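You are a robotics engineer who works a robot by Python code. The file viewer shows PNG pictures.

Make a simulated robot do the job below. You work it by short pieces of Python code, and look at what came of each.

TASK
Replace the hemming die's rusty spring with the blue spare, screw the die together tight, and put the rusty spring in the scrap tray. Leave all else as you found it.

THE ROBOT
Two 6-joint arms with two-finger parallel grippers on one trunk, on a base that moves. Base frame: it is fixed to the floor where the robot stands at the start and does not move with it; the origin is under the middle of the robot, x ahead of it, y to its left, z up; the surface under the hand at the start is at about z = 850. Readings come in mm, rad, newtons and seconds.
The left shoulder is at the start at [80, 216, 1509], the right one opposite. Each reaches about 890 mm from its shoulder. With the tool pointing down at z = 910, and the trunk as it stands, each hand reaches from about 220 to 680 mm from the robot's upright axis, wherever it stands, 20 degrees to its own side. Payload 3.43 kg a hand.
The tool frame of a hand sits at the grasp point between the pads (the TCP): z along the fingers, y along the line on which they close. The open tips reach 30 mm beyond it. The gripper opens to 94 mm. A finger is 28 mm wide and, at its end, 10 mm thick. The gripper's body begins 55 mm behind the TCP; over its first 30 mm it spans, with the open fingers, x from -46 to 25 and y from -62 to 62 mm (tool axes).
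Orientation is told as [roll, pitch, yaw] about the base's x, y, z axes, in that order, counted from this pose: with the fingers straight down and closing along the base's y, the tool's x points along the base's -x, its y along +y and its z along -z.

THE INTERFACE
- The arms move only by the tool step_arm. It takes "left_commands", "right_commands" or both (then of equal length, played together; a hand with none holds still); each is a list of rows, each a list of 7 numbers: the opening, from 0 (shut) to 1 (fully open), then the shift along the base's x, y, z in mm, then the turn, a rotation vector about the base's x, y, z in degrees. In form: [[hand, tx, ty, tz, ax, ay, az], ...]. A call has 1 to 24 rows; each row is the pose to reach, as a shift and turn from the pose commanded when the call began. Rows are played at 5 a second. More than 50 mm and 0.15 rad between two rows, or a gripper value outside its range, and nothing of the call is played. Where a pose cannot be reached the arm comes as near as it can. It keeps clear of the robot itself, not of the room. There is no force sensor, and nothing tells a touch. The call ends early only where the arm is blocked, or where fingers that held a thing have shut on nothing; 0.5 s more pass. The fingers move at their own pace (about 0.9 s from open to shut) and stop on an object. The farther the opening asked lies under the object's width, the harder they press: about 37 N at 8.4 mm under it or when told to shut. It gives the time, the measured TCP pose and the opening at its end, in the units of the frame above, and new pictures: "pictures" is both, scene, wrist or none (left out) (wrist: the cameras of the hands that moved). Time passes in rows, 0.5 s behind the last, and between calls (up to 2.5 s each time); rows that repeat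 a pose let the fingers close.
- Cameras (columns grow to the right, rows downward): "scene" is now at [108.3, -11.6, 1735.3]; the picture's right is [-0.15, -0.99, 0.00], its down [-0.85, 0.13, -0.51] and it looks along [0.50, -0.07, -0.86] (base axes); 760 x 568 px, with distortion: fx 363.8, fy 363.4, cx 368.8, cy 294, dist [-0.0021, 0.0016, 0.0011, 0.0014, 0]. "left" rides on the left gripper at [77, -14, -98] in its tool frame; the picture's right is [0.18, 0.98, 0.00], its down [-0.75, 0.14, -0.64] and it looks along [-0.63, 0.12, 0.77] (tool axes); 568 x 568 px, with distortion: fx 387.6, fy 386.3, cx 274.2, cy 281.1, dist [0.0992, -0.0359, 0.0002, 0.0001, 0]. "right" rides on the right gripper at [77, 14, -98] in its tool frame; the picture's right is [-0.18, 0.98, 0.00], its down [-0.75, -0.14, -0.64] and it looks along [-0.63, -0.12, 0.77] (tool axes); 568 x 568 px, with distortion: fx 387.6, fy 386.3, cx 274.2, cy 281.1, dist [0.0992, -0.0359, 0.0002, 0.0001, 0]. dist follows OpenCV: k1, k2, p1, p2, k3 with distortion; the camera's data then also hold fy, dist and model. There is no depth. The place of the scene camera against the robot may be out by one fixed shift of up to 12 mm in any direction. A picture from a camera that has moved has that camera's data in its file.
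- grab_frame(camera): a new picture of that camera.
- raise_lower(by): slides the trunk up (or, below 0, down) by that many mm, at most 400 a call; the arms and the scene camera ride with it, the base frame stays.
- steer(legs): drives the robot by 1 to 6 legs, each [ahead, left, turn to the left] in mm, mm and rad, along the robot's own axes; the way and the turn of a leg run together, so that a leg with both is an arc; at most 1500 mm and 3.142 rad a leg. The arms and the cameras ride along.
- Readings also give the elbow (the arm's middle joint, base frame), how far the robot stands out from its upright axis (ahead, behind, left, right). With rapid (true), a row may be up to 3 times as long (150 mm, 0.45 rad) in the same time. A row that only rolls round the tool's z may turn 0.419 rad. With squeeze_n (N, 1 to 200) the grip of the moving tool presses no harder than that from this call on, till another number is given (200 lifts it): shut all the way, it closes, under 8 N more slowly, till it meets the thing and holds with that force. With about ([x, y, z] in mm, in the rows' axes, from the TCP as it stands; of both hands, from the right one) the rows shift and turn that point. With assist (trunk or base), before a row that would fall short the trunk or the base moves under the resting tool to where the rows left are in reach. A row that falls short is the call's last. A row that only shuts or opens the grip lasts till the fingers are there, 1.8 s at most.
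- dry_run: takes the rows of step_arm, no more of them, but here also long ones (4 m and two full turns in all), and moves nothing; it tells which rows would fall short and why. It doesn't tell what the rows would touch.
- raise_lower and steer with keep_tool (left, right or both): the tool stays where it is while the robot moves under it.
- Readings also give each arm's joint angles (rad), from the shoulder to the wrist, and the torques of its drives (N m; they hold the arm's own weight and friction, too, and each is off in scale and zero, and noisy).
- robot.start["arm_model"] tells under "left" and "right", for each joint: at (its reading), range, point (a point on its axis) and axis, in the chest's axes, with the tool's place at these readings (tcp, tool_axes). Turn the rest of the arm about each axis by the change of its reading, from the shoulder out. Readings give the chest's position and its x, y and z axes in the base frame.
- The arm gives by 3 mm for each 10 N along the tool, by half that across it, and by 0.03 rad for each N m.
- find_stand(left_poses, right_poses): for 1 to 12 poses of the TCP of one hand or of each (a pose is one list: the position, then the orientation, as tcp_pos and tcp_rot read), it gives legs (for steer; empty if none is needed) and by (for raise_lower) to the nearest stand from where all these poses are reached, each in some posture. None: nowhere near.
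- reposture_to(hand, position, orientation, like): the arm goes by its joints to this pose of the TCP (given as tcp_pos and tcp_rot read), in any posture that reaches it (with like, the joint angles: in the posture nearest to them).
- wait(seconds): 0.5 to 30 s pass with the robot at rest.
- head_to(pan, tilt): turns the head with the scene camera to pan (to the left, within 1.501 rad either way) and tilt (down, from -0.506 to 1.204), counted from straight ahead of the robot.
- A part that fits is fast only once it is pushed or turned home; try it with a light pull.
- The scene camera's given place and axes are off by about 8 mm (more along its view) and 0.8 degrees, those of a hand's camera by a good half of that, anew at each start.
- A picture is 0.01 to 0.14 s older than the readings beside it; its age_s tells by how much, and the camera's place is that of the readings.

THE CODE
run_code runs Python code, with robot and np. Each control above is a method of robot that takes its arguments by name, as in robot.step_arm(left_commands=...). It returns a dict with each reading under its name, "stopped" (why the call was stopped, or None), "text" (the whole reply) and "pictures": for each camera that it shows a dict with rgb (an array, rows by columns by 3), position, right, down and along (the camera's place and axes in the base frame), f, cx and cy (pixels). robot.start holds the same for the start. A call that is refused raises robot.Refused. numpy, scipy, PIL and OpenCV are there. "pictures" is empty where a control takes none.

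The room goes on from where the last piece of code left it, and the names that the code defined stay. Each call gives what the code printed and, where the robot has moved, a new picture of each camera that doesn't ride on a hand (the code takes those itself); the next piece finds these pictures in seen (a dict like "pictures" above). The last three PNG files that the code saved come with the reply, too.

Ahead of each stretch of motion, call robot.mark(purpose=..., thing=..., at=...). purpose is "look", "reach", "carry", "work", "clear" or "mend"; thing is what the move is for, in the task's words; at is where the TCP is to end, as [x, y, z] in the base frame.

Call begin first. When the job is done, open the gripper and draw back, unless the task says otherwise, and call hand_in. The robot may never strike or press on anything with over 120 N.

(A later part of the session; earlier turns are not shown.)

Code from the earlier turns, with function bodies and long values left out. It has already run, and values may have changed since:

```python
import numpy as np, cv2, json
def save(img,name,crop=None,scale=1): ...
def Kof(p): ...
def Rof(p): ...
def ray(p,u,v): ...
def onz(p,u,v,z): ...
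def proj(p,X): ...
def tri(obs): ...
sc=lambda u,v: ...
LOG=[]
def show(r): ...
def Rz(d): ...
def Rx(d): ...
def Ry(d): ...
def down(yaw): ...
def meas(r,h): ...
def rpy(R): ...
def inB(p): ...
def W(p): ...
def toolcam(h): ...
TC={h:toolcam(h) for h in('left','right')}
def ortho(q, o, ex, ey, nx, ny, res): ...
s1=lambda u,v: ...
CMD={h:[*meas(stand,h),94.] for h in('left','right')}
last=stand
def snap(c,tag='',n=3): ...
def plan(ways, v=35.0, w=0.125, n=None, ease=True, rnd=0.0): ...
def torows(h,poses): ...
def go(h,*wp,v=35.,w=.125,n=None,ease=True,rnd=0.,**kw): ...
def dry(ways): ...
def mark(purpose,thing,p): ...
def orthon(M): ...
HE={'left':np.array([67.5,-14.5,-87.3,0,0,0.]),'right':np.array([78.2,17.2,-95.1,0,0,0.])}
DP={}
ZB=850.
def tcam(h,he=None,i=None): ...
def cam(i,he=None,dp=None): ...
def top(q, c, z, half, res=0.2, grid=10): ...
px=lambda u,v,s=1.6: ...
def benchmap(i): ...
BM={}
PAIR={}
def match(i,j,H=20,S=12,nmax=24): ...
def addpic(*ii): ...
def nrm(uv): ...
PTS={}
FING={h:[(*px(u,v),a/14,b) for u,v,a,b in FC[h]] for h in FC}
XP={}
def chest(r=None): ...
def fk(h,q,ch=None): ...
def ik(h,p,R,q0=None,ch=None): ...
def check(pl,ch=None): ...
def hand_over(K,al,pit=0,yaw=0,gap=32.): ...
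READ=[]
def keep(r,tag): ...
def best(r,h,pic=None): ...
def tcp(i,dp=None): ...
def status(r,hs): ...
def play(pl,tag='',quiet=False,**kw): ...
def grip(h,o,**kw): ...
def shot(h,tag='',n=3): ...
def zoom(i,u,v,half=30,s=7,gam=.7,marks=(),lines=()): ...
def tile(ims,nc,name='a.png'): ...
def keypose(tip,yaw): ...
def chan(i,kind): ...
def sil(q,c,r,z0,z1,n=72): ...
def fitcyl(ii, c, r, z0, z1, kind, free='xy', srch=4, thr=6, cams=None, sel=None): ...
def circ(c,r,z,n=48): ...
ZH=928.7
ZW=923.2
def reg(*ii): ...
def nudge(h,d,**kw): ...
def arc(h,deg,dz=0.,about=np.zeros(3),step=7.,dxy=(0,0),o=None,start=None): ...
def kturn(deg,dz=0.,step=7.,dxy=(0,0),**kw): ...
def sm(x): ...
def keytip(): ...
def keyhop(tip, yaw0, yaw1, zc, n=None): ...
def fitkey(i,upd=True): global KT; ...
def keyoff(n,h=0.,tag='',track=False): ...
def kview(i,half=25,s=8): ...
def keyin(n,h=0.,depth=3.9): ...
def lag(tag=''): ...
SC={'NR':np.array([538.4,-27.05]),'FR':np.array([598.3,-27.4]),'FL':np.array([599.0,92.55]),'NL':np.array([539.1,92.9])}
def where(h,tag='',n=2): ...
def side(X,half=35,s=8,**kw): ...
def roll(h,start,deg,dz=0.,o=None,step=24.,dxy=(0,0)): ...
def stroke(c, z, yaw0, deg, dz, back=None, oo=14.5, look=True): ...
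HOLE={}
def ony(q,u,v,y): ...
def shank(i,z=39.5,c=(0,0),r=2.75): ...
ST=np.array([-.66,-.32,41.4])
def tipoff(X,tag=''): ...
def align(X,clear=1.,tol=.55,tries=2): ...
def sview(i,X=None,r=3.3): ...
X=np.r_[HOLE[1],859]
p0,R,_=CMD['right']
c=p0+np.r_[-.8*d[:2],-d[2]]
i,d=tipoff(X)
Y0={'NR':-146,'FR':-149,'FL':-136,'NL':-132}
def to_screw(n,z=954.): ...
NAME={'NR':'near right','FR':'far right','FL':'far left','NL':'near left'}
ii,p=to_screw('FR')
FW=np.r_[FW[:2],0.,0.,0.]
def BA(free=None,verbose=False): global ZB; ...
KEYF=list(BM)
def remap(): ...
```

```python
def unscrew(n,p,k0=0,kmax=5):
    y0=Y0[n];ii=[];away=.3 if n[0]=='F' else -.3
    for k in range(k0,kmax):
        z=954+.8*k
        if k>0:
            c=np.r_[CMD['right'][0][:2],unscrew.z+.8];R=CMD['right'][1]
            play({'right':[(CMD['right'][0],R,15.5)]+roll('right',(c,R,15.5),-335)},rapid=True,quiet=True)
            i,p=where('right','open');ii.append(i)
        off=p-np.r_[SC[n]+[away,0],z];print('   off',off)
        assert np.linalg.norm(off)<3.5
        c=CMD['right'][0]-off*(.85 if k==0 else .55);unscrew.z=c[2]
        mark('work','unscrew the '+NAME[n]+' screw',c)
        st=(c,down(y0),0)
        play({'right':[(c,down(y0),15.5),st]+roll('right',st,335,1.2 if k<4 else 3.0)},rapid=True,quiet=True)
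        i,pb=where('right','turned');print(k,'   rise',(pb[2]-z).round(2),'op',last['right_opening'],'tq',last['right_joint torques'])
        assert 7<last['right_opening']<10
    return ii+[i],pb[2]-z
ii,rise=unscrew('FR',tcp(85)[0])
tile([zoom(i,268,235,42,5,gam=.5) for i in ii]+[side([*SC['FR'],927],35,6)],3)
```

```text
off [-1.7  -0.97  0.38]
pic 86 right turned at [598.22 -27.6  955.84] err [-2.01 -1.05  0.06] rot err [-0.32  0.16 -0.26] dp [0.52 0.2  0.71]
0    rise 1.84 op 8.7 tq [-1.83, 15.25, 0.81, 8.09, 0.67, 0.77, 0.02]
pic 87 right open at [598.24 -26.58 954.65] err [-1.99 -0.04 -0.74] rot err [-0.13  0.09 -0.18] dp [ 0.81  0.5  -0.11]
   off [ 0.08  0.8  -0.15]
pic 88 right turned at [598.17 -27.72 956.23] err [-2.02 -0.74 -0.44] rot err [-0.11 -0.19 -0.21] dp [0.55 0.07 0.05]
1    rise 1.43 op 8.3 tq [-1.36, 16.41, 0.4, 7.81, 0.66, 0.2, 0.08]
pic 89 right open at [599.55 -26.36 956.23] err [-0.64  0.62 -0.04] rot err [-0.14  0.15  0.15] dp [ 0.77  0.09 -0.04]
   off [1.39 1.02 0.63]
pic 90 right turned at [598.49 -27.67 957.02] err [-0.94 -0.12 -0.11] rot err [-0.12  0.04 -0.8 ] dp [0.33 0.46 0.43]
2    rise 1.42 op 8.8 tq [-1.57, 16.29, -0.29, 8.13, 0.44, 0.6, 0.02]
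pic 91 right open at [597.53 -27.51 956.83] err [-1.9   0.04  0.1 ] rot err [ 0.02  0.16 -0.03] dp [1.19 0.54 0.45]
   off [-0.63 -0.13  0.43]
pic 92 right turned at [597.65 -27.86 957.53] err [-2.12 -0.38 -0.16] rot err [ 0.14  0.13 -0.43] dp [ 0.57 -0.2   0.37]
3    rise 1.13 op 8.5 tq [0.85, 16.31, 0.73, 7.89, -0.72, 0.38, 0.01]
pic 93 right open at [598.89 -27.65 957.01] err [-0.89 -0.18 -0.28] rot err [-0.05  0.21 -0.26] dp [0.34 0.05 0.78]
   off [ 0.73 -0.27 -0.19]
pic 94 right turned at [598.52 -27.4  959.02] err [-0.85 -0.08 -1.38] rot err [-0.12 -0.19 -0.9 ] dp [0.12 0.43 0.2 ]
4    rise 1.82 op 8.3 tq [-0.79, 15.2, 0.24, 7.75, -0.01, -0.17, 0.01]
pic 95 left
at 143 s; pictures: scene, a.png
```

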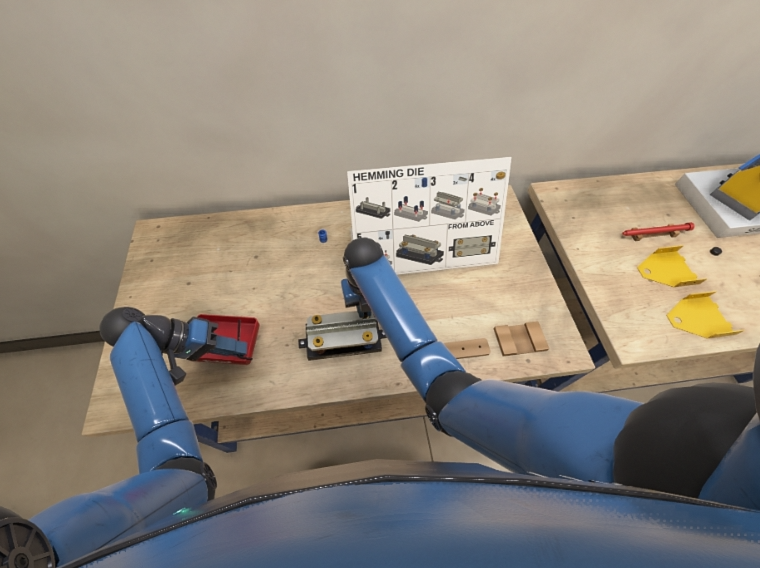

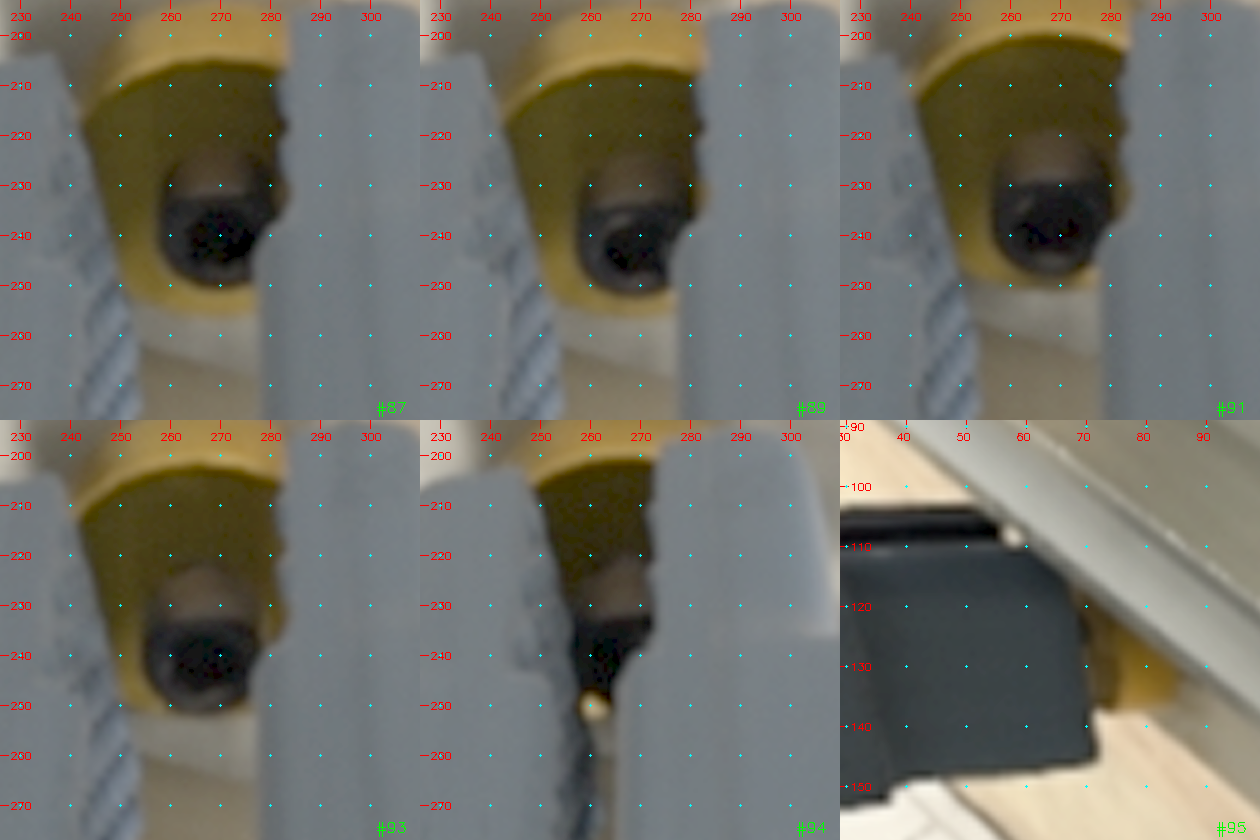

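```python
nudge('right',[0,0,2.2],n=1);i,p=where('right','pull')
tile([zoom(i,268,235,42,5,gam=.5),side([*SC['FR'],927],35,6)],2)
```

```text
r p [598.94 -26.9  959.05] rpy [   0.1     0.06 -173.87] dp [-0.43  0.42 -3.55] dr [-0.09 -0.07  0.13] op 8.2 chest z 1508.2 
   q [-0.332, 0.302, 0.0, 1.36, -0.002, -1.658, -2.904] tq [0.64, 17.47, 0.58, 9.06, -0.27, -0.63, -0.1]
pic 96 right pull at [598.74 -27.6  958.9 ] err [-0.63 -0.28 -3.7 ] rot err [-0.06 -0.07 -0.06] dp [0.3  0.23 0.05]
pic 97 left
at 143 s; pictures: scene, a.png
```

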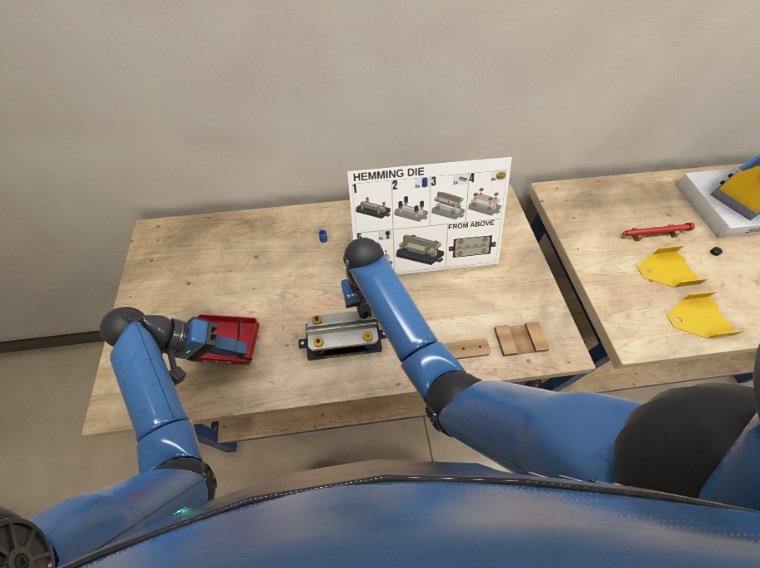

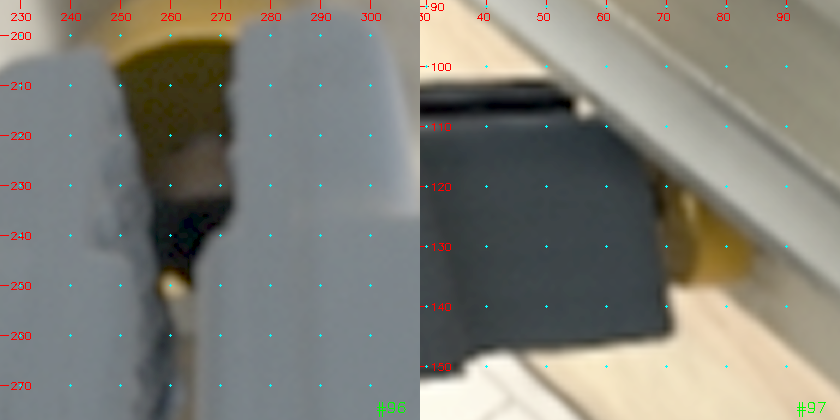

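```python
def extra(n,deg=120,dz=3.):
    c=np.r_[CMD['right'][0][:2],unscrew.z+.9];R=CMD['right'][1];unscrew.z=c[2]-.9+deg/400
    play({'right':[(c,R,0),(c,R,15.5)]+roll('right',(c,R,15.5),-deg)},rapid=True,quiet=True)
    ia,pa=where('right','open')
    st=(c,CMD['right'][1],0)
    play({'right':[st]+roll('right',st,deg,dz)},rapid=True,quiet=True)
    i,pb=where('right','turned');print('rise',pb-pa,last['right_opening']);return [ia,i],pb[2]-pa[2]
ii,rise=extra('FR')
tile([zoom(i,268,235,42,5,gam=.5) for i in ii]+[side([*SC['FR'],927],35,6)],3)
```

```text
pic 98 right open at [597.85 -27.39 957.79] err [-1.52 -0.07 -0.51] rot err [-0.07 -0.07 -0.  ] dp [-0.36 -0.01  0.33]
pic 99 right turned at [597.6  -27.25 960.12] err [-1.77  0.08 -1.18] rot err [-0.08  0.1   0.06] dp [0.04 0.44 0.2 ]
rise [-0.25  0.15  2.33] 8.4
pic 100 left
at 148 s; pictures: scene, a.png
```

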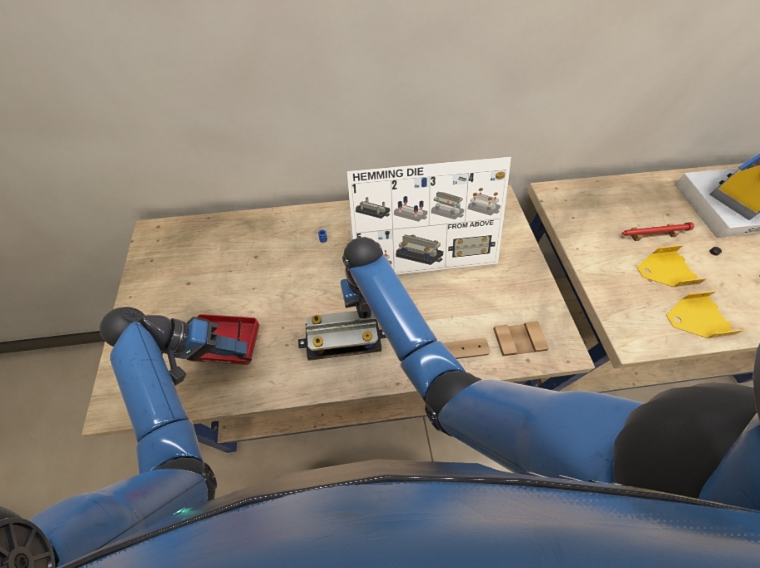

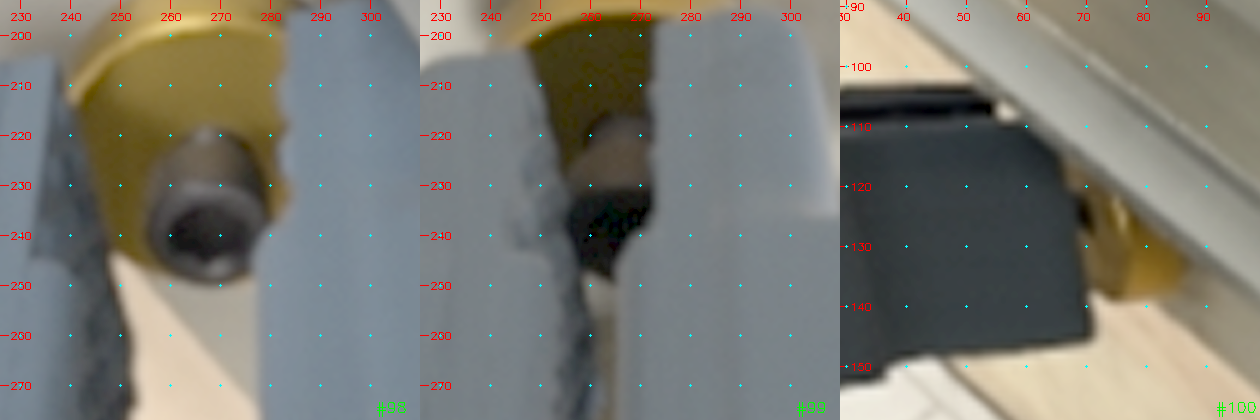

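```python
BIAS=np.array([-1.,-1.,-1.])
def liftout(n,k):
    mark('carry',NAME[n]+' screw',[*HOLE[k],891])
    nudge('right',[0,0,4],n=1,quiet=True);e=best(last,'right')[0]-CMD['right'][0];print('follow',e)
    assert e[2]>-2.6
    go('right',(np.r_[CMD['right'][0][:2],987],None,None),v=14,quiet=True)
    i,p=where('right','screw lifted');print(last['right_opening']);assert 7<last['right_opening']<10
    return i
def stow(i,k):
    global ST
    ST=shank(i,41.2);ims=[zoom(i,266,222,30,6,gam=.5,lines=fitcyl.edges)];assert np.hypot(*ST[:2])<2.5
    R=down(135);t=np.r_[HOLE[k],859+2.]-R@ST-BIAS;a=CMD['right'][0]
    pl=plan({'right':[(np.r_[(a+(t-a)*.62)[:2],988],down(152),0),(t+[0,0,35],R,0),(t+[0,0,5],R,0),(t,R,0)]},v=32,w=.14,rnd=.8);assert check(pl)
    play(pl,quiet=True)
    X=np.r_[HOLE[k],859];ii,d=align(X,tol=.7)
    p0,R,_=CMD['right'];c=p0+np.r_[-.8*d[:2],-d[2]]
    play({'right':[(c+[0,0,z],R,0) for z in(.4,-1.5,-3.5)]},quiet=True);i,d=tipoff(X);ii.append(i)
    tile(ims+[sview(i,X) for i in ii],4)
    assert d[2]<-2.2
    nudge('right',[0,0,-9.6-d[2]],n=2,quiet=True);i,d=tipoff(X);ii.append(i)
    tile(ims+[sview(i,X) for i in ii],4)
i=liftout('FR',2);stow(i,2)
```

```text
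follow [-1.22  0.68 -0.56]
pic 101 right screw lifted at [597.56 -26.86 985.45] err [-1.81  0.46 -1.55] rot err [ 0.04  0.07 -0.01] dp [ 0.17  1.17 -0.79]
8.4
shank {'x': 0.28, 'y': -0.21, 'r': 2.75, 'b': 41.2, 't': 28.0, 'h': 0.0, 'n': 22, 'med': 0.1}
check right 10 rows, min margin (0.15, 5) end q [ 0.13 -0.04  0.    1.62  0.   -1.57 -2.47]
pic 102 right  at [ 495.03 -223.31  904.92] err [-2.37  0.73  1.72] rot err [0.17 0.04 0.05] dp [0.14 0.21 0.33]
   tip-target [-1.4   1.85  4.72]
pic 103 right  at [ 495.78 -225.73  901.19] err [-2.87 -0.03  1.71] rot err [ 0.22 -0.06  0.13] dp [-0.18  0.11  0.52]
   tip-target [-0.57 -0.53  0.99]
pic 104 right  at [ 496.63 -225.49  900.75] err [-2.54 -0.26  1.26] rot err [ 0.2  -0.04  0.08] dp [-0.45 -0.15 -0.09]
   tip-target [ 0.26 -0.3   0.55]
pic 105 right  at [ 496.64 -225.08  896.93] err [-2.32 -0.1   1.49] rot err [ 0.2  -0.04  0.1 ] dp [0.18 0.51 0.6 ]
   tip-target [ 0.27  0.1  -3.27]
pic 106 right  at [ 496.79 -225.04  892.14] err [-2.17 -0.06  3.04] rot err [ 0.14 -0.07  0.08] dp [-0.3   0.64 -0.2 ]
   tip-target [ 0.45  0.1  -8.06]
at 154 s; pictures: scene, a.png
```

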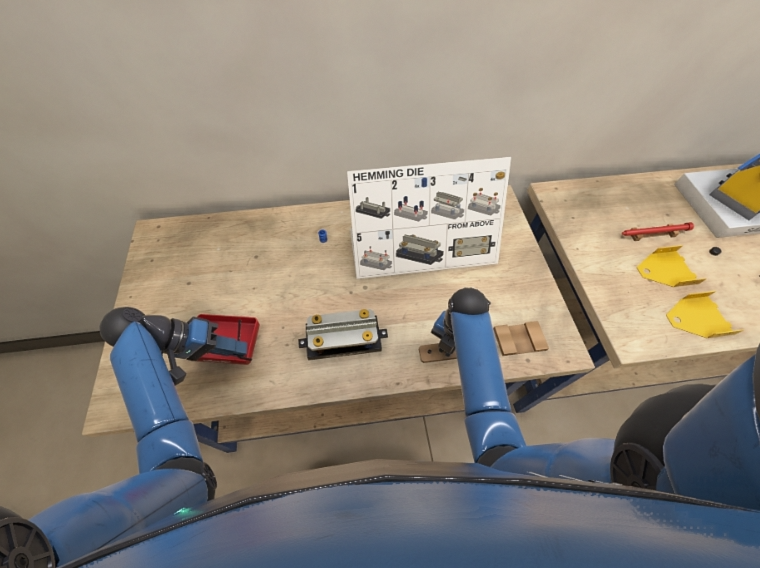

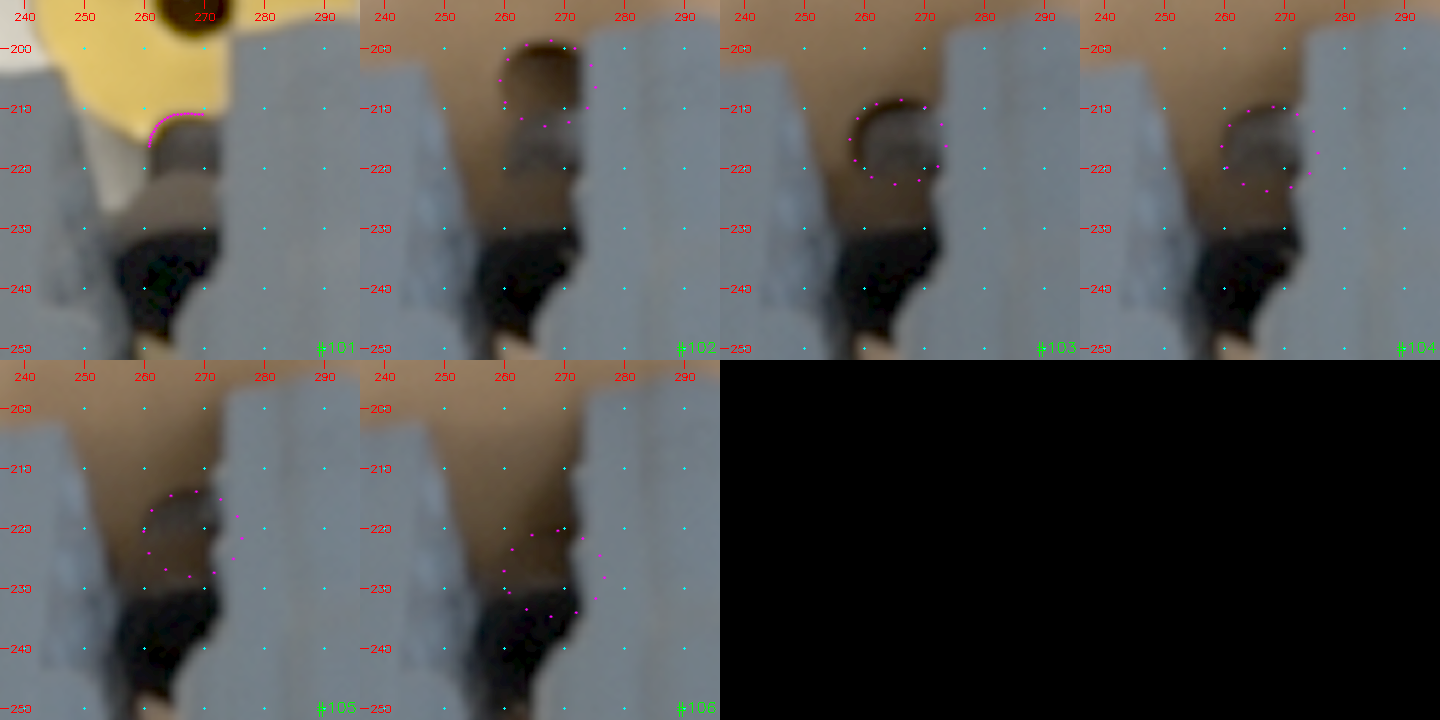

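```python
CMD['right'][0]=CMD['right'][0]+[-1.5,0,0];BIAS=np.array([-.7,0,.5])
def yaw_for(n,j7):
    q,m,k=ik('right',np.r_[SC[n],955],down(0),[0,.2,0,1.5,0,-1.7,0]);return float(np.degrees(q[6]-j7))
for n in SC: Y0[n]=yaw_for(n,2.98)
print(Y0)
ii,p=to_screw('FL')
tile([zoom(i,268,225,50,5,gam=.5) for i in ii[:2]]+[zoom(ii[2],268,225,50,5,gam=.5,lines=[proj(tcam('right'),circ((0,0),4.8,p[2]-929.1,24))])],3)
print(last['right_joint angles'])
print(robot.dry_run(right_commands=torows('right',roll('right',CMD['right'],341.5)))['text'])
```

```text
{'NR': -148.12353059237867, 'FR': -151.01032124271734, 'FL': -138.44013342904097, 'NL': -134.47816737599138}
pic 107 right released at [ 496.18 -224.68  913.41] err [-1.27  0.3  -0.69] rot err [ 0.1  -0.08  0.11] dp [ 0.31 -0.19  0.63]
check right 20 rows, min margin (0.02, 5) end q [-0.55  0.48  0.    1.12  0.   -1.6   2.98]
pic 108 right over FL at [597.74  93.36 969.84] err [-0.52  0.57 -0.16] rot err [ 0.18 -0.25 -0.04] dp [0.89 0.69 0.2 ]
pic 109 right at FL at [597.49  92.71 969.28] err [-1.19  0.38 15.15] rot err [ 0.4   0.32 -0.03] dp [0.19 0.   0.41]
off [-0.77 -0.08 15.28]
[-0.548, 0.49, 0.0, 1.091, 0.01, -1.585, 2.976]
right hand would fall short: row 9, 10, 11, 12, 13, 14, 15, 16 (row 9: joint 6 at its end (1 is at the shoulder); short by 1.0 mm and 2.845 rad; another posture of the arm reaches the last pose; with assist the robot looks for a place from which the rows are in reach)
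at 161 s; pictures: scene, a.png
```

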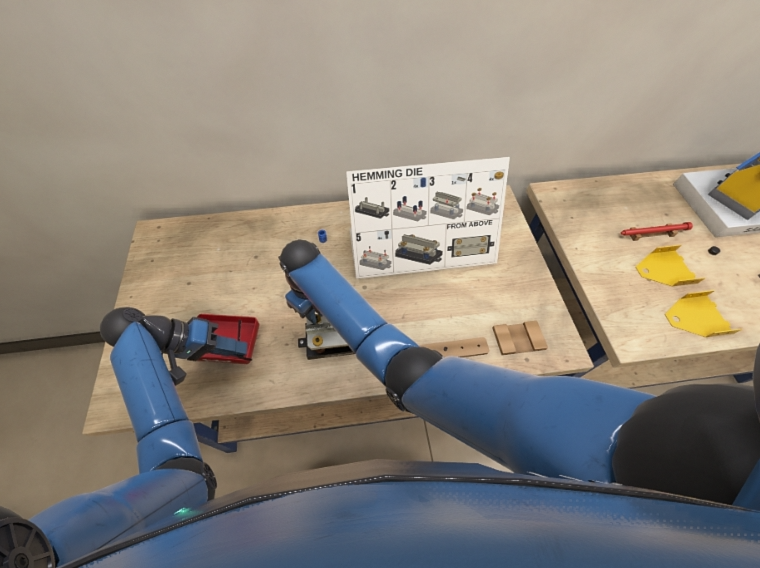

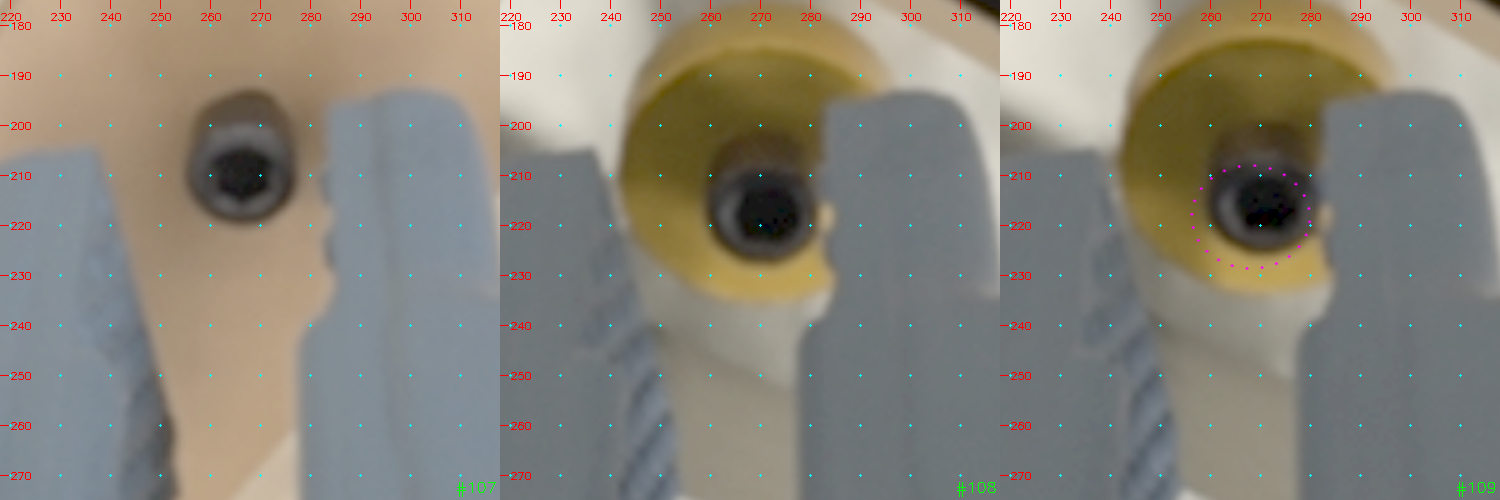

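```python
print(READ[-2]['right_joint torques'],READ[-1]['right_joint torques'],READ[-1]['chest position'])
ims=[side([*SC['FL'],935],50,6)]
t=np.r_[SC['FL']+[1.8,0],971]
mark('mend','far left screw',t)
p0,R,_=CMD['right']
play({'right':[(np.r_[p0[:2],965],R,15.5),(np.r_[p0[:2],971],R,15.5),(t,R,12.4)]})
i,p=where('right','relieved');ims.append(side([*SC['FL'],935],50,6))
tile(ims,2)
rows=[[.14,0,0,0,0,0,341.5*k/16] for k in range(1,17)]
print(robot.dry_run(right_commands=rows)['text'])
```

```text
[-0.31, 15.87, 0.48, 6.78, -0.04, -0.03, 0.06] [-1.32, 4.37, 0.15, -1.66, 0.12, 2.21, 0.02] [78.4, -1.6, 1507.9]
pic 110 left 
r p [598.55  93.25 971.06] rpy [  -0.03    0.05 -138.37] dp [-1.51  0.46  0.06] dr [ 0.06 -0.02  0.07] op 12.5 chest z 1508.7 
   q [-0.552, 0.476, 0.0, 1.126, 0.002, -1.6, 2.979] tq [-0.64, 16.43, 0.65, 7.01, 0.04, 0.13, -0.01]
pic 111 right relieved at [598.94  93.12 971.1 ] err [-1.12  0.33  0.1 ] rot err [0.01 0.01 0.05] dp [ 0.39 -0.01  0.15]
pic 112 left 
every row is in reach
at 162 s; pictures: scene, a.png
```

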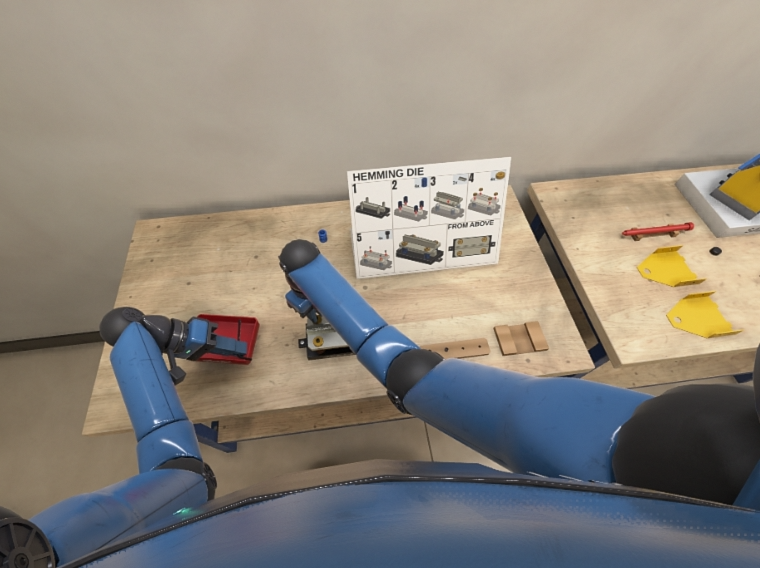

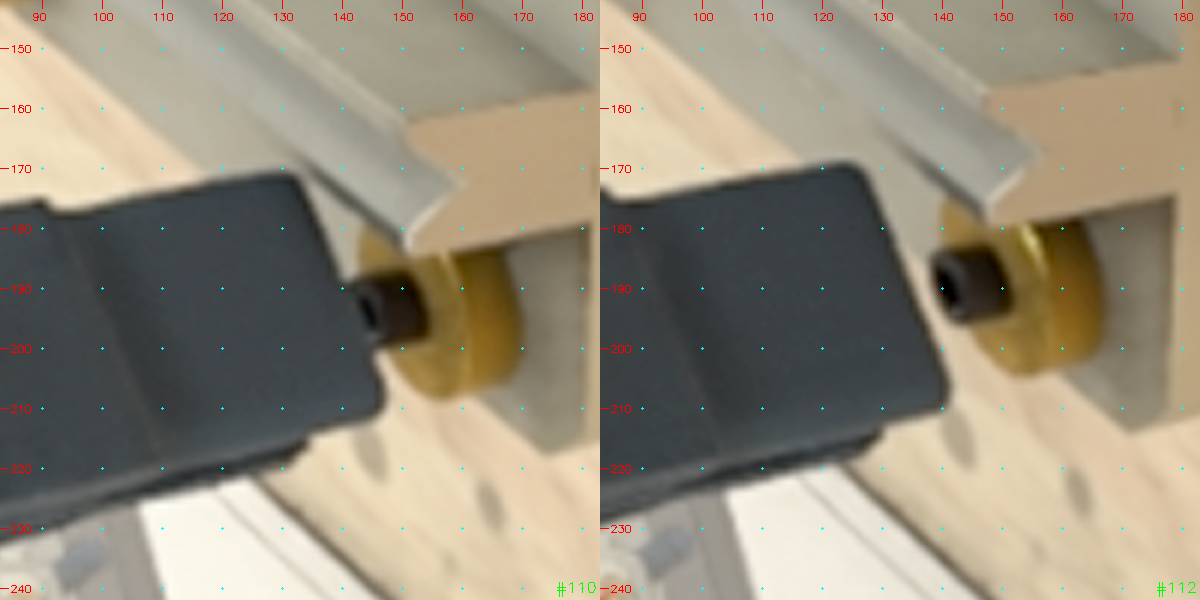

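```python
mark('reach','far left screw',[*SC['FL'],954])
nudge('right',[0,-.2,-6],n=1,quiet=True);e=best(last,'right')[0]-CMD['right'][0];print(e);assert e[2]<2
i,p=where('right')
nudge('right',np.r_[SC['FL']+[.4,0],954.2]-p,n=2);i,p=where('right','at FL');print(p-np.r_[SC['FL'],954])
tile([zoom(i,268,225,50,6,gam=.5,lines=[proj(tcam('right'),circ((0,0),4.8,p[2]-929.1,24))]),side([*SC['FL'],935],50,6)],2)
```

```text
[-1.13 -0.07  0.07]
pic 113 right  at [599.37  92.26 965.02] err [-0.69 -0.33  0.02] rot err [0.02 0.06 0.03] dp [0.32 0.23 0.32]
r p [598.4   92.47 954.95] rpy [  -0.04    0.   -138.38] dp [-0.95 -0.65  0.77] dr [0.03 0.02 0.06] op 12.5 chest z 1508.7 
   q [-0.552, 0.482, 0.0, 1.063, 0.002, -1.545, 2.979] tq [-0.41, 17.27, 0.0, 6.46, -0.08, 0.22, -0.03]
bench px rms 0.08 24
pic 114 right at FL at [598.95  93.03 954.28] err [-0.39 -0.08  0.1 ] rot err [0.05 0.03 0.05] dp [ 0.57  0.59 -0.61]
[0.69 0.24 0.28]
pic 115 left
at 164 s; pictures: scene, a.png
```

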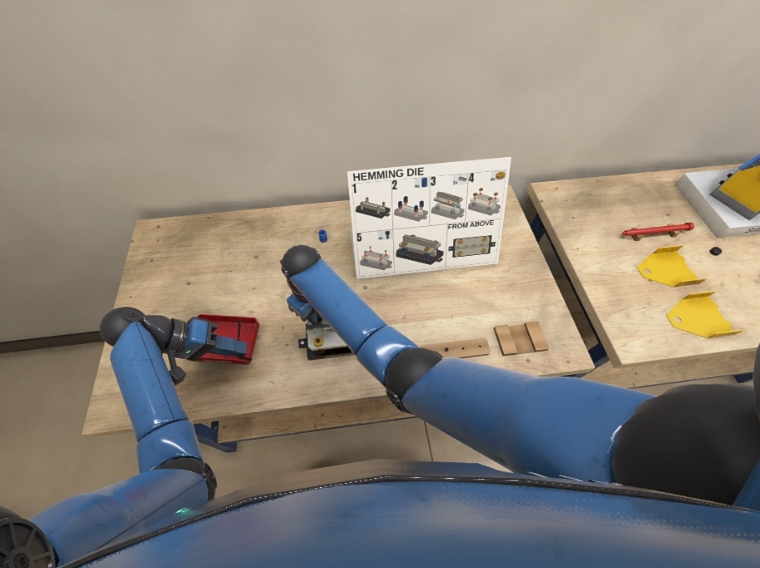

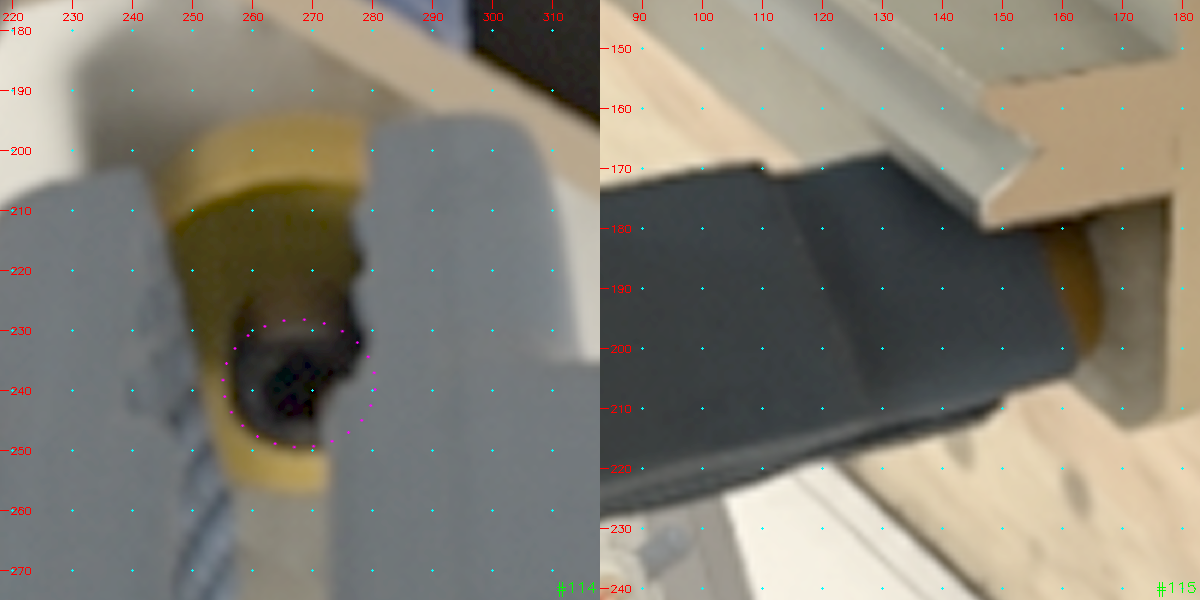

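```python
OO=13.6;SW=341.5
def unscrew(n,p,k0=0,kmax=5):
    y0=Y0[n];ii=[];away=.4 if n[0]=='F' else -.4
    for k in range(k0,kmax):
        z=954.2+.8*k
        if k>0:
            c=np.r_[CMD['right'][0][:2],unscrew.z+.8];R=CMD['right'][1]
            play({'right':[(CMD['right'][0],R,OO)]+roll('right',(c,R,OO),-SW)},rapid=True,quiet=True)
            i,p=where('right','open');ii.append(i)
        off=p-np.r_[SC[n]+[away,0],z];print('   off',off)
        assert np.linalg.norm(off)<3.5
        c=CMD['right'][0]-off*(.8 if k==0 else .45);unscrew.z=c[2]
        mark('work','unscrew the '+NAME[n]+' screw',c)
        st=(c,down(y0),0)
        play({'right':[(c,down(y0),CMD['right'][2]),st]+roll('right',st,SW,1.1 if k<4 else 3.6)},rapid=True,quiet=True)
        i,pb=where('right','turned');print(k,'   rise',(pb[2]-z).round(2),'op',last['right_opening'],'tq',last['right_joint torques'])
        assert 7<last['right_opening']<10
    return ii+[i],pb[2]-z
ii,rise=unscrew('FL',p)
tile([zoom(i,268,235,42,5,gam=.5) for i in ii]+[side([*SC['FL'],927],35,6)],3)
```

```text
off [0.29 0.24 0.08]
bench px rms 0.12 26
pic 116 right turned at [599.52  92.68 955.26] err [ 0.41 -0.25  0.04] rot err [-0.2   0.19  0.17] dp [ 0.55  0.4  -0.3 ]
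0    rise 1.06 op 8.4 tq [-0.76, 18.94, 0.74, 6.45, -0.33, 0.17, 0.06]
pic 117 right open at [599.59  93.49 955.45] err [0.48 0.57 0.53] rot err [0.06 0.11 0.23] dp [ 0.04  0.35 -0.41]
   off [0.93 0.7  0.45]
bench px rms 0.4 22
pic 118 right turned at [600.17  93.27 955.95] err [1.48 0.67 0.13] rot err [-0.1  -0.06 -0.24] dp [ 1.43  1.09 -0.32]
1    rise 0.95 op 8.5 tq [-1.25, 17.07, 0.35, 7.98, 0.23, -0.29, 0.0]
bench px rms 0.14 26
pic 119 right open at [598.32  92.23 956.31] err [-0.37 -0.37  0.79] rot err [-0.17  0.18 -0.06] dp [ 0.38 -0.36 -1.62]
   off [-0.34 -0.56  0.51]
bench px rms 0.12 26
pic 120 right turned at [598.57  92.31 957.89] err [-0.27 -0.55  1.5 ] rot err [-0.04  0.2   0.1 ] dp [-0.21  0.03 -0.06]
2    rise 2.09 op 8.7 tq [-0.32, 15.55, 0.36, 5.06, -0.06, 0.44, 0.0]
pic 121 right open at [599.68  91.28 955.58] err [ 0.84 -1.58 -0.51] rot err [0.33 0.21 0.7 ] dp [ 0.17 -1.06  0.08]
   off [ 1.02 -1.51 -1.02]
bench px rms 0.32 28
pic 122 right turned at [599.25  93.16 957.01] err [ 0.86 -0.38 -0.64] rot err [-0.09 -0.08 -0.  ] dp [ 1.34  0.72 -0.1 ]
3    rise 0.41 op 8.4 tq [-2.28, 17.89, 0.84, 7.71, 0.71, 0.37, -0.01]
pic 123 right open at [597.64  93.81 957.06] err [-0.74  0.28 -0.28] rot err [-0.15  0.24 -0.29] dp [ 0.7  -0.02 -0.05]
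   off [-1.02  1.02 -0.34]
pic 124 right turned at [599.42  93.1  962.37] err [0.58 0.02 1.27] rot err [0.23 0.02 0.28] dp [ 0.16 -0.2  -0.13]
4    rise 4.97 op 8.3 tq [-0.57, 17.1, 0.71, 6.81, -0.03, 0.19, -0.02]
pic 125 left
at 204 s; pictures: scene, a.png
```

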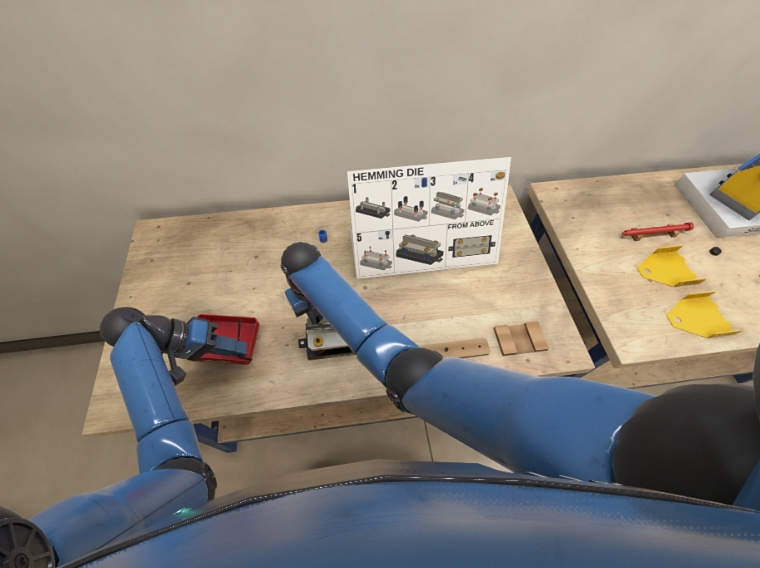

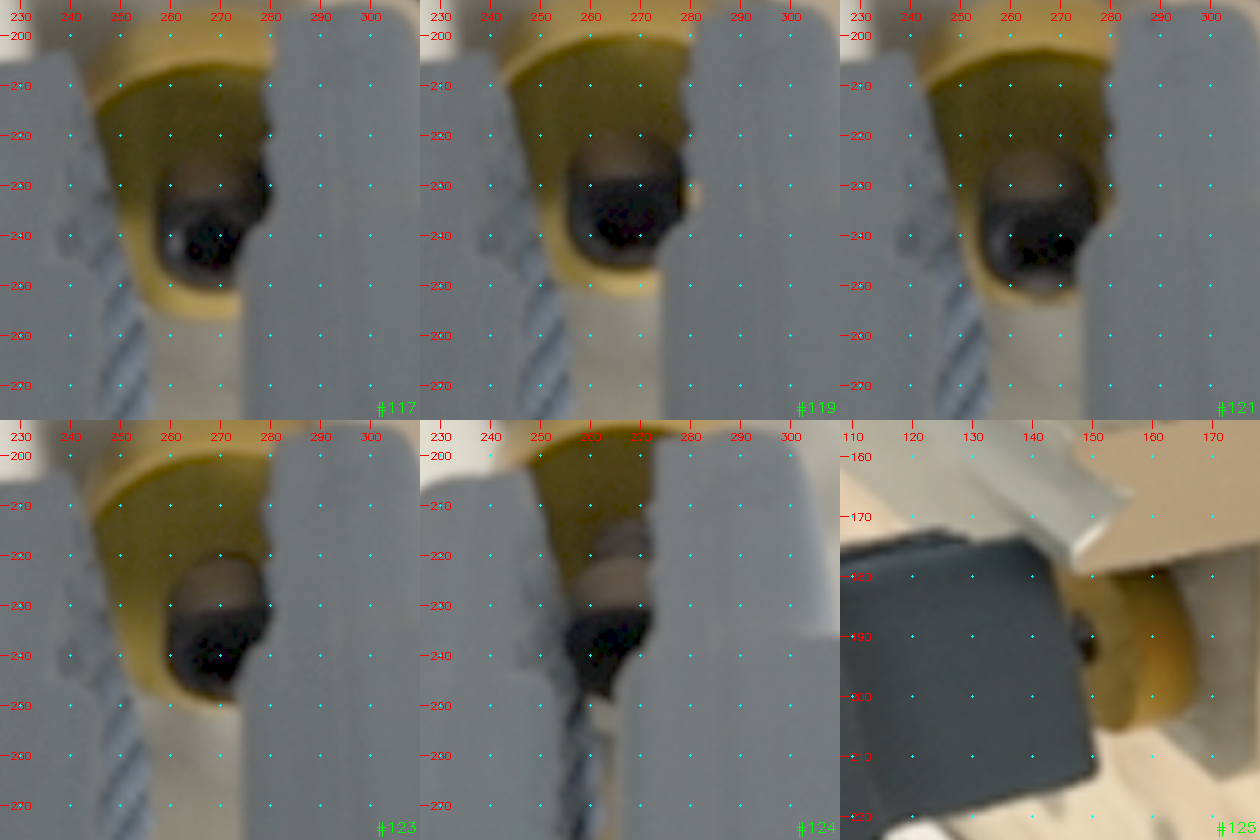

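```python
def liftout(n,k):
    mark('carry',NAME[n]+' screw',[*HOLE[k],892])
    go('right',(np.r_[CMD['right'][0][:2],988],None,None),v=12,quiet=True)
    i,p=where('right','screw lifted');print(last['right_opening']);assert 7<last['right_opening']<10
    return i
def stow(i,k):
    global ST
    ST=shank(i,41.2);ims=[zoom(i,266,222,30,6,gam=.5,lines=fitcyl.edges)];assert np.hypot(*ST[:2])<2.5
    R=down(135);t=np.r_[HOLE[k],859+2.]-R@ST-BIAS;a=CMD['right'][0]
    pl=plan({'right':[(np.r_[(a+(t-a)*.62)[:2],989],down(155),0),(t+[0,0,35],R,0),(t+[0,0,5],R,0),(t,R,0)]},v=36,w=.14,rnd=.8);assert check(pl)
    play(pl,quiet=True)
    X=np.r_[HOLE[k],859];ii,d=align(X,tol=.85)
    p0,R,_=CMD['right'];c=p0+np.r_[-.8*d[:2],-d[2]]
    play({'right':[(c+[0,0,z],R,0) for z in(.4,-1.5,-3.5)]},quiet=True);i,d=tipoff(X);ii.append(i)
    tile(ims+[sview(i,X) for i in ii],4)
    assert d[2]<-2.2
    nudge('right',[0,0,-8.8-d[2]],n=2,quiet=True);i,d=tipoff(X);ii.append(i)
    tile(ims+[sview(i,X) for i in ii],4)
def to_screw(n,z=954.2):
    p0,R,_=CMD['right'];y0=rpy(R)[2];y0=y0+360 if y0<-100 else y0;aw=np.array([.7 if n[0]=='F' else -.7,0]);t=np.r_[SC[n]+aw,973];y1=Y0[n]
    mark('clear','screw in the strip',p0+[0,0,25])
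    play({'right':[(p0,R,13),(p0+[0,0,8],R,13),(p0+[0,0,25],R,13)]},quiet=True)
    i,_=where('right','released')
    a=p0+[0,0,25];m=lambda s,z:np.r_[(a+(t-a)*s)[:2],z]
    pl=plan({'right':[(m(.25,965),down(y0+(y1-y0)*.33),13),(m(.65,988),down(y0+(y1-y0)*.68),13),(m(1,982),down(y1+3),13),(t,down(y1),13)]},v=27,w=.4,rnd=1.)
    assert check(pl);mark('reach',NAME[n]+' screw',np.r_[SC[n],z]);play(pl,rapid=True,quiet=True)
    j,p=where('right','over '+n)
    d=np.r_[SC[n]+aw,964]-p;p0,R,_=CMD['right']
    play({'right':[(p0+d*[.9,.9,.25],R,13),(p0+d*[.9,.9,1],R,13)]},quiet=True)
    k,p=where('right');assert p[2]<966.5
    nudge('right',(np.r_[SC[n]+aw*.5,z]-p)*[.8,.8,1],n=2,quiet=True)
    k,p=where('right','at '+n);print('off',p-np.r_[SC[n],z])
    return [i,j,k],p
i=liftout('FL',3);addpic(i);KEYF=list(BM);stow(i,3)
ii,p=to_screw('NL')
tile([zoom(i,268,225,50,5,gam=.5) for i in ii[:2]]+[zoom(ii[2],268,225,50,5,gam=.5,lines=[proj(tcam('right'),circ((0,0),4.8,p[2]-929.1,24))])],3,'b.png')
```

```text
pic 126 right screw lifted at [598.46  92.78 987.65] err [-0.38 -0.29 -0.35] rot err [ 0.11 -0.1  -0.  ] dp [ 0.74  0.21 -0.57]
8.3
126 {1: 9, 4: 3, 54: 6}
shank {'x': 0.37, 'y': -0.28, 'r': 2.75, 'b': 41.2, 't': 28.0, 'h': 0.0, 'n': 22, 'med': 0.09}
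check right 13 rows, min margin (0.06, 5) end q [ 0.26 -0.02  0.    1.58  0.   -1.56 -2.61]
pic 127 right  at [ 493.97 -268.34  902.  ] err [-2.8   0.78  0.3 ] rot err [0.03 0.04 0.2 ] dp [-0.05 -0.43 -0.03]
   tip-target [-2.13  0.81  1.8 ]
pic 128 right  at [ 497.26 -269.13  899.82] err [-1.42  0.71 -1.08] rot err [0.11 0.06 0.26] dp [ 0.39  0.23 -0.06]
   tip-target [ 1.15  0.07 -0.38]
pic 129 right  at [ 496.48 -268.9   901.68] err [-1.17  1.   -0.6 ] rot err [0.08 0.06 0.28] dp [ 0.47  0.17 -0.1 ]
   tip-target [0.37 0.28 1.48]
pic 130 right  at [ 496.26 -269.67  898.32] err [-1.1   0.46  1.02] rot err [0.11 0.07 0.3 ] dp [-0.41  0.07  0.62]
   tip-target [ 0.14 -0.47 -1.88]
Traceback (most recent call last):
  File "code54", line 35, in <module>
    i=liftout('FL',3);addpic(i);KEYF=list(BM);stow(i,3)
                                              ~~~~^^^^^
  File "code54", line 17, in stow
    assert d[2]<-2.2
           ^^^^^^^^^
AssertionError
at 210 s; pictures: scene, a.png
```

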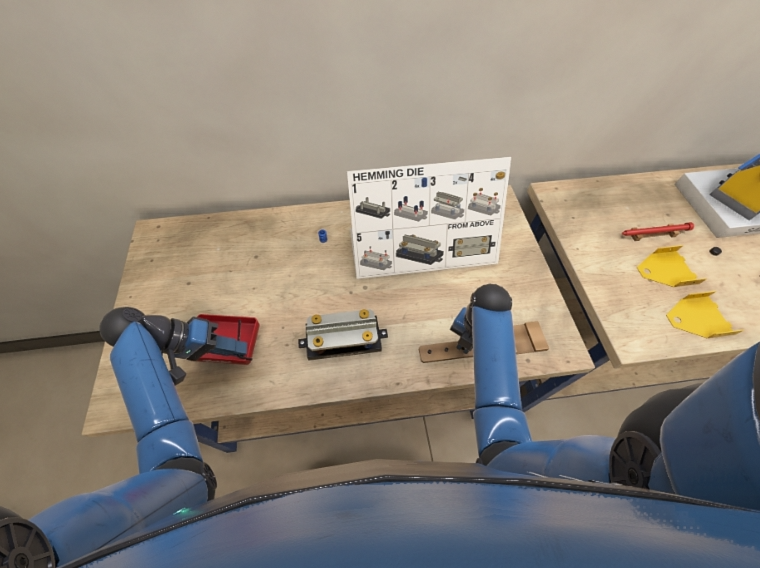

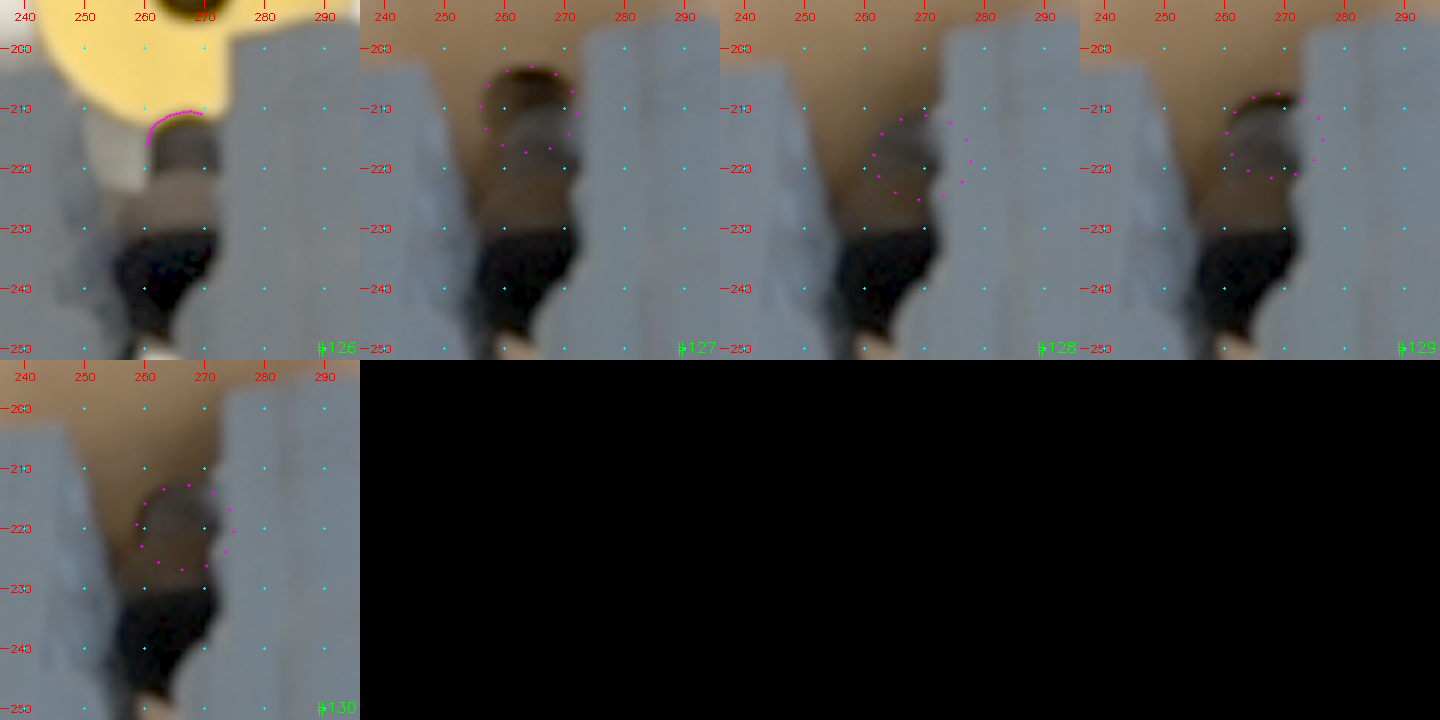

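```python
X=np.r_[HOLE[3],859]
nudge('right',[0,.3,-3],n=1,quiet=True);i,d=tipoff(X);assert d[2]<-4
nudge('right',[0,0,-8.8-d[2]],n=1,quiet=True);i,d=tipoff(X);assert d[2]<-7
ii,p=to_screw('NL')
tile([zoom(i,268,225,50,5,gam=.5) for i in ii[:2]]+[zoom(ii[2],268,225,50,5,gam=.5,lines=[proj(tcam('right'),circ((0,0),4.8,p[2]-929.1,24))])],3,'b.png')
```

```text
pic 131 right  at [ 495.28 -269.58  895.26] err [-2.07  0.25  0.96] rot err [0.14 0.06 0.29] dp [0.2  0.48 0.73]
   tip-target [-0.83 -0.36 -4.94]
pic 132 right  at [ 495.62 -269.59  892.13] err [-1.74  0.24  1.69] rot err [0.07 0.11 0.28] dp [-0.34  0.14  0.17]
   tip-target [-0.53 -0.42 -8.07]
pic 133 right released at [ 496.5  -268.3   916.76] err [-0.86  1.52  1.32] rot err [-0.08  0.02  0.25] dp [0.39 0.42 0.47]
check right 16 rows, min margin (0.02, 5) end q [-0.62  0.32  0.    1.38  0.   -1.69  2.98]
pic 134 right over NL at [536.95  92.58 971.62] err [-0.56 -0.57 -1.38] rot err [ 0.13  0.06 -0.29] dp [ 0.6   0.82 -0.  ]
pic 135 right  at [537.42  93.97 965.4 ] err [-0.6   0.31  0.02] rot err [ 0.11  0.19 -0.1 ] dp [-0.21  0.09  0.56]
pic 136 right at NL at [538.35  93.7  954.53] err [-0.02  0.69  0.35] rot err [ 0.16  0.16 -0.11] dp [ 0.45 -0.19  0.  ]
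off [0.14 0.55 0.33]
at 218 s; pictures: scene, b.png
```

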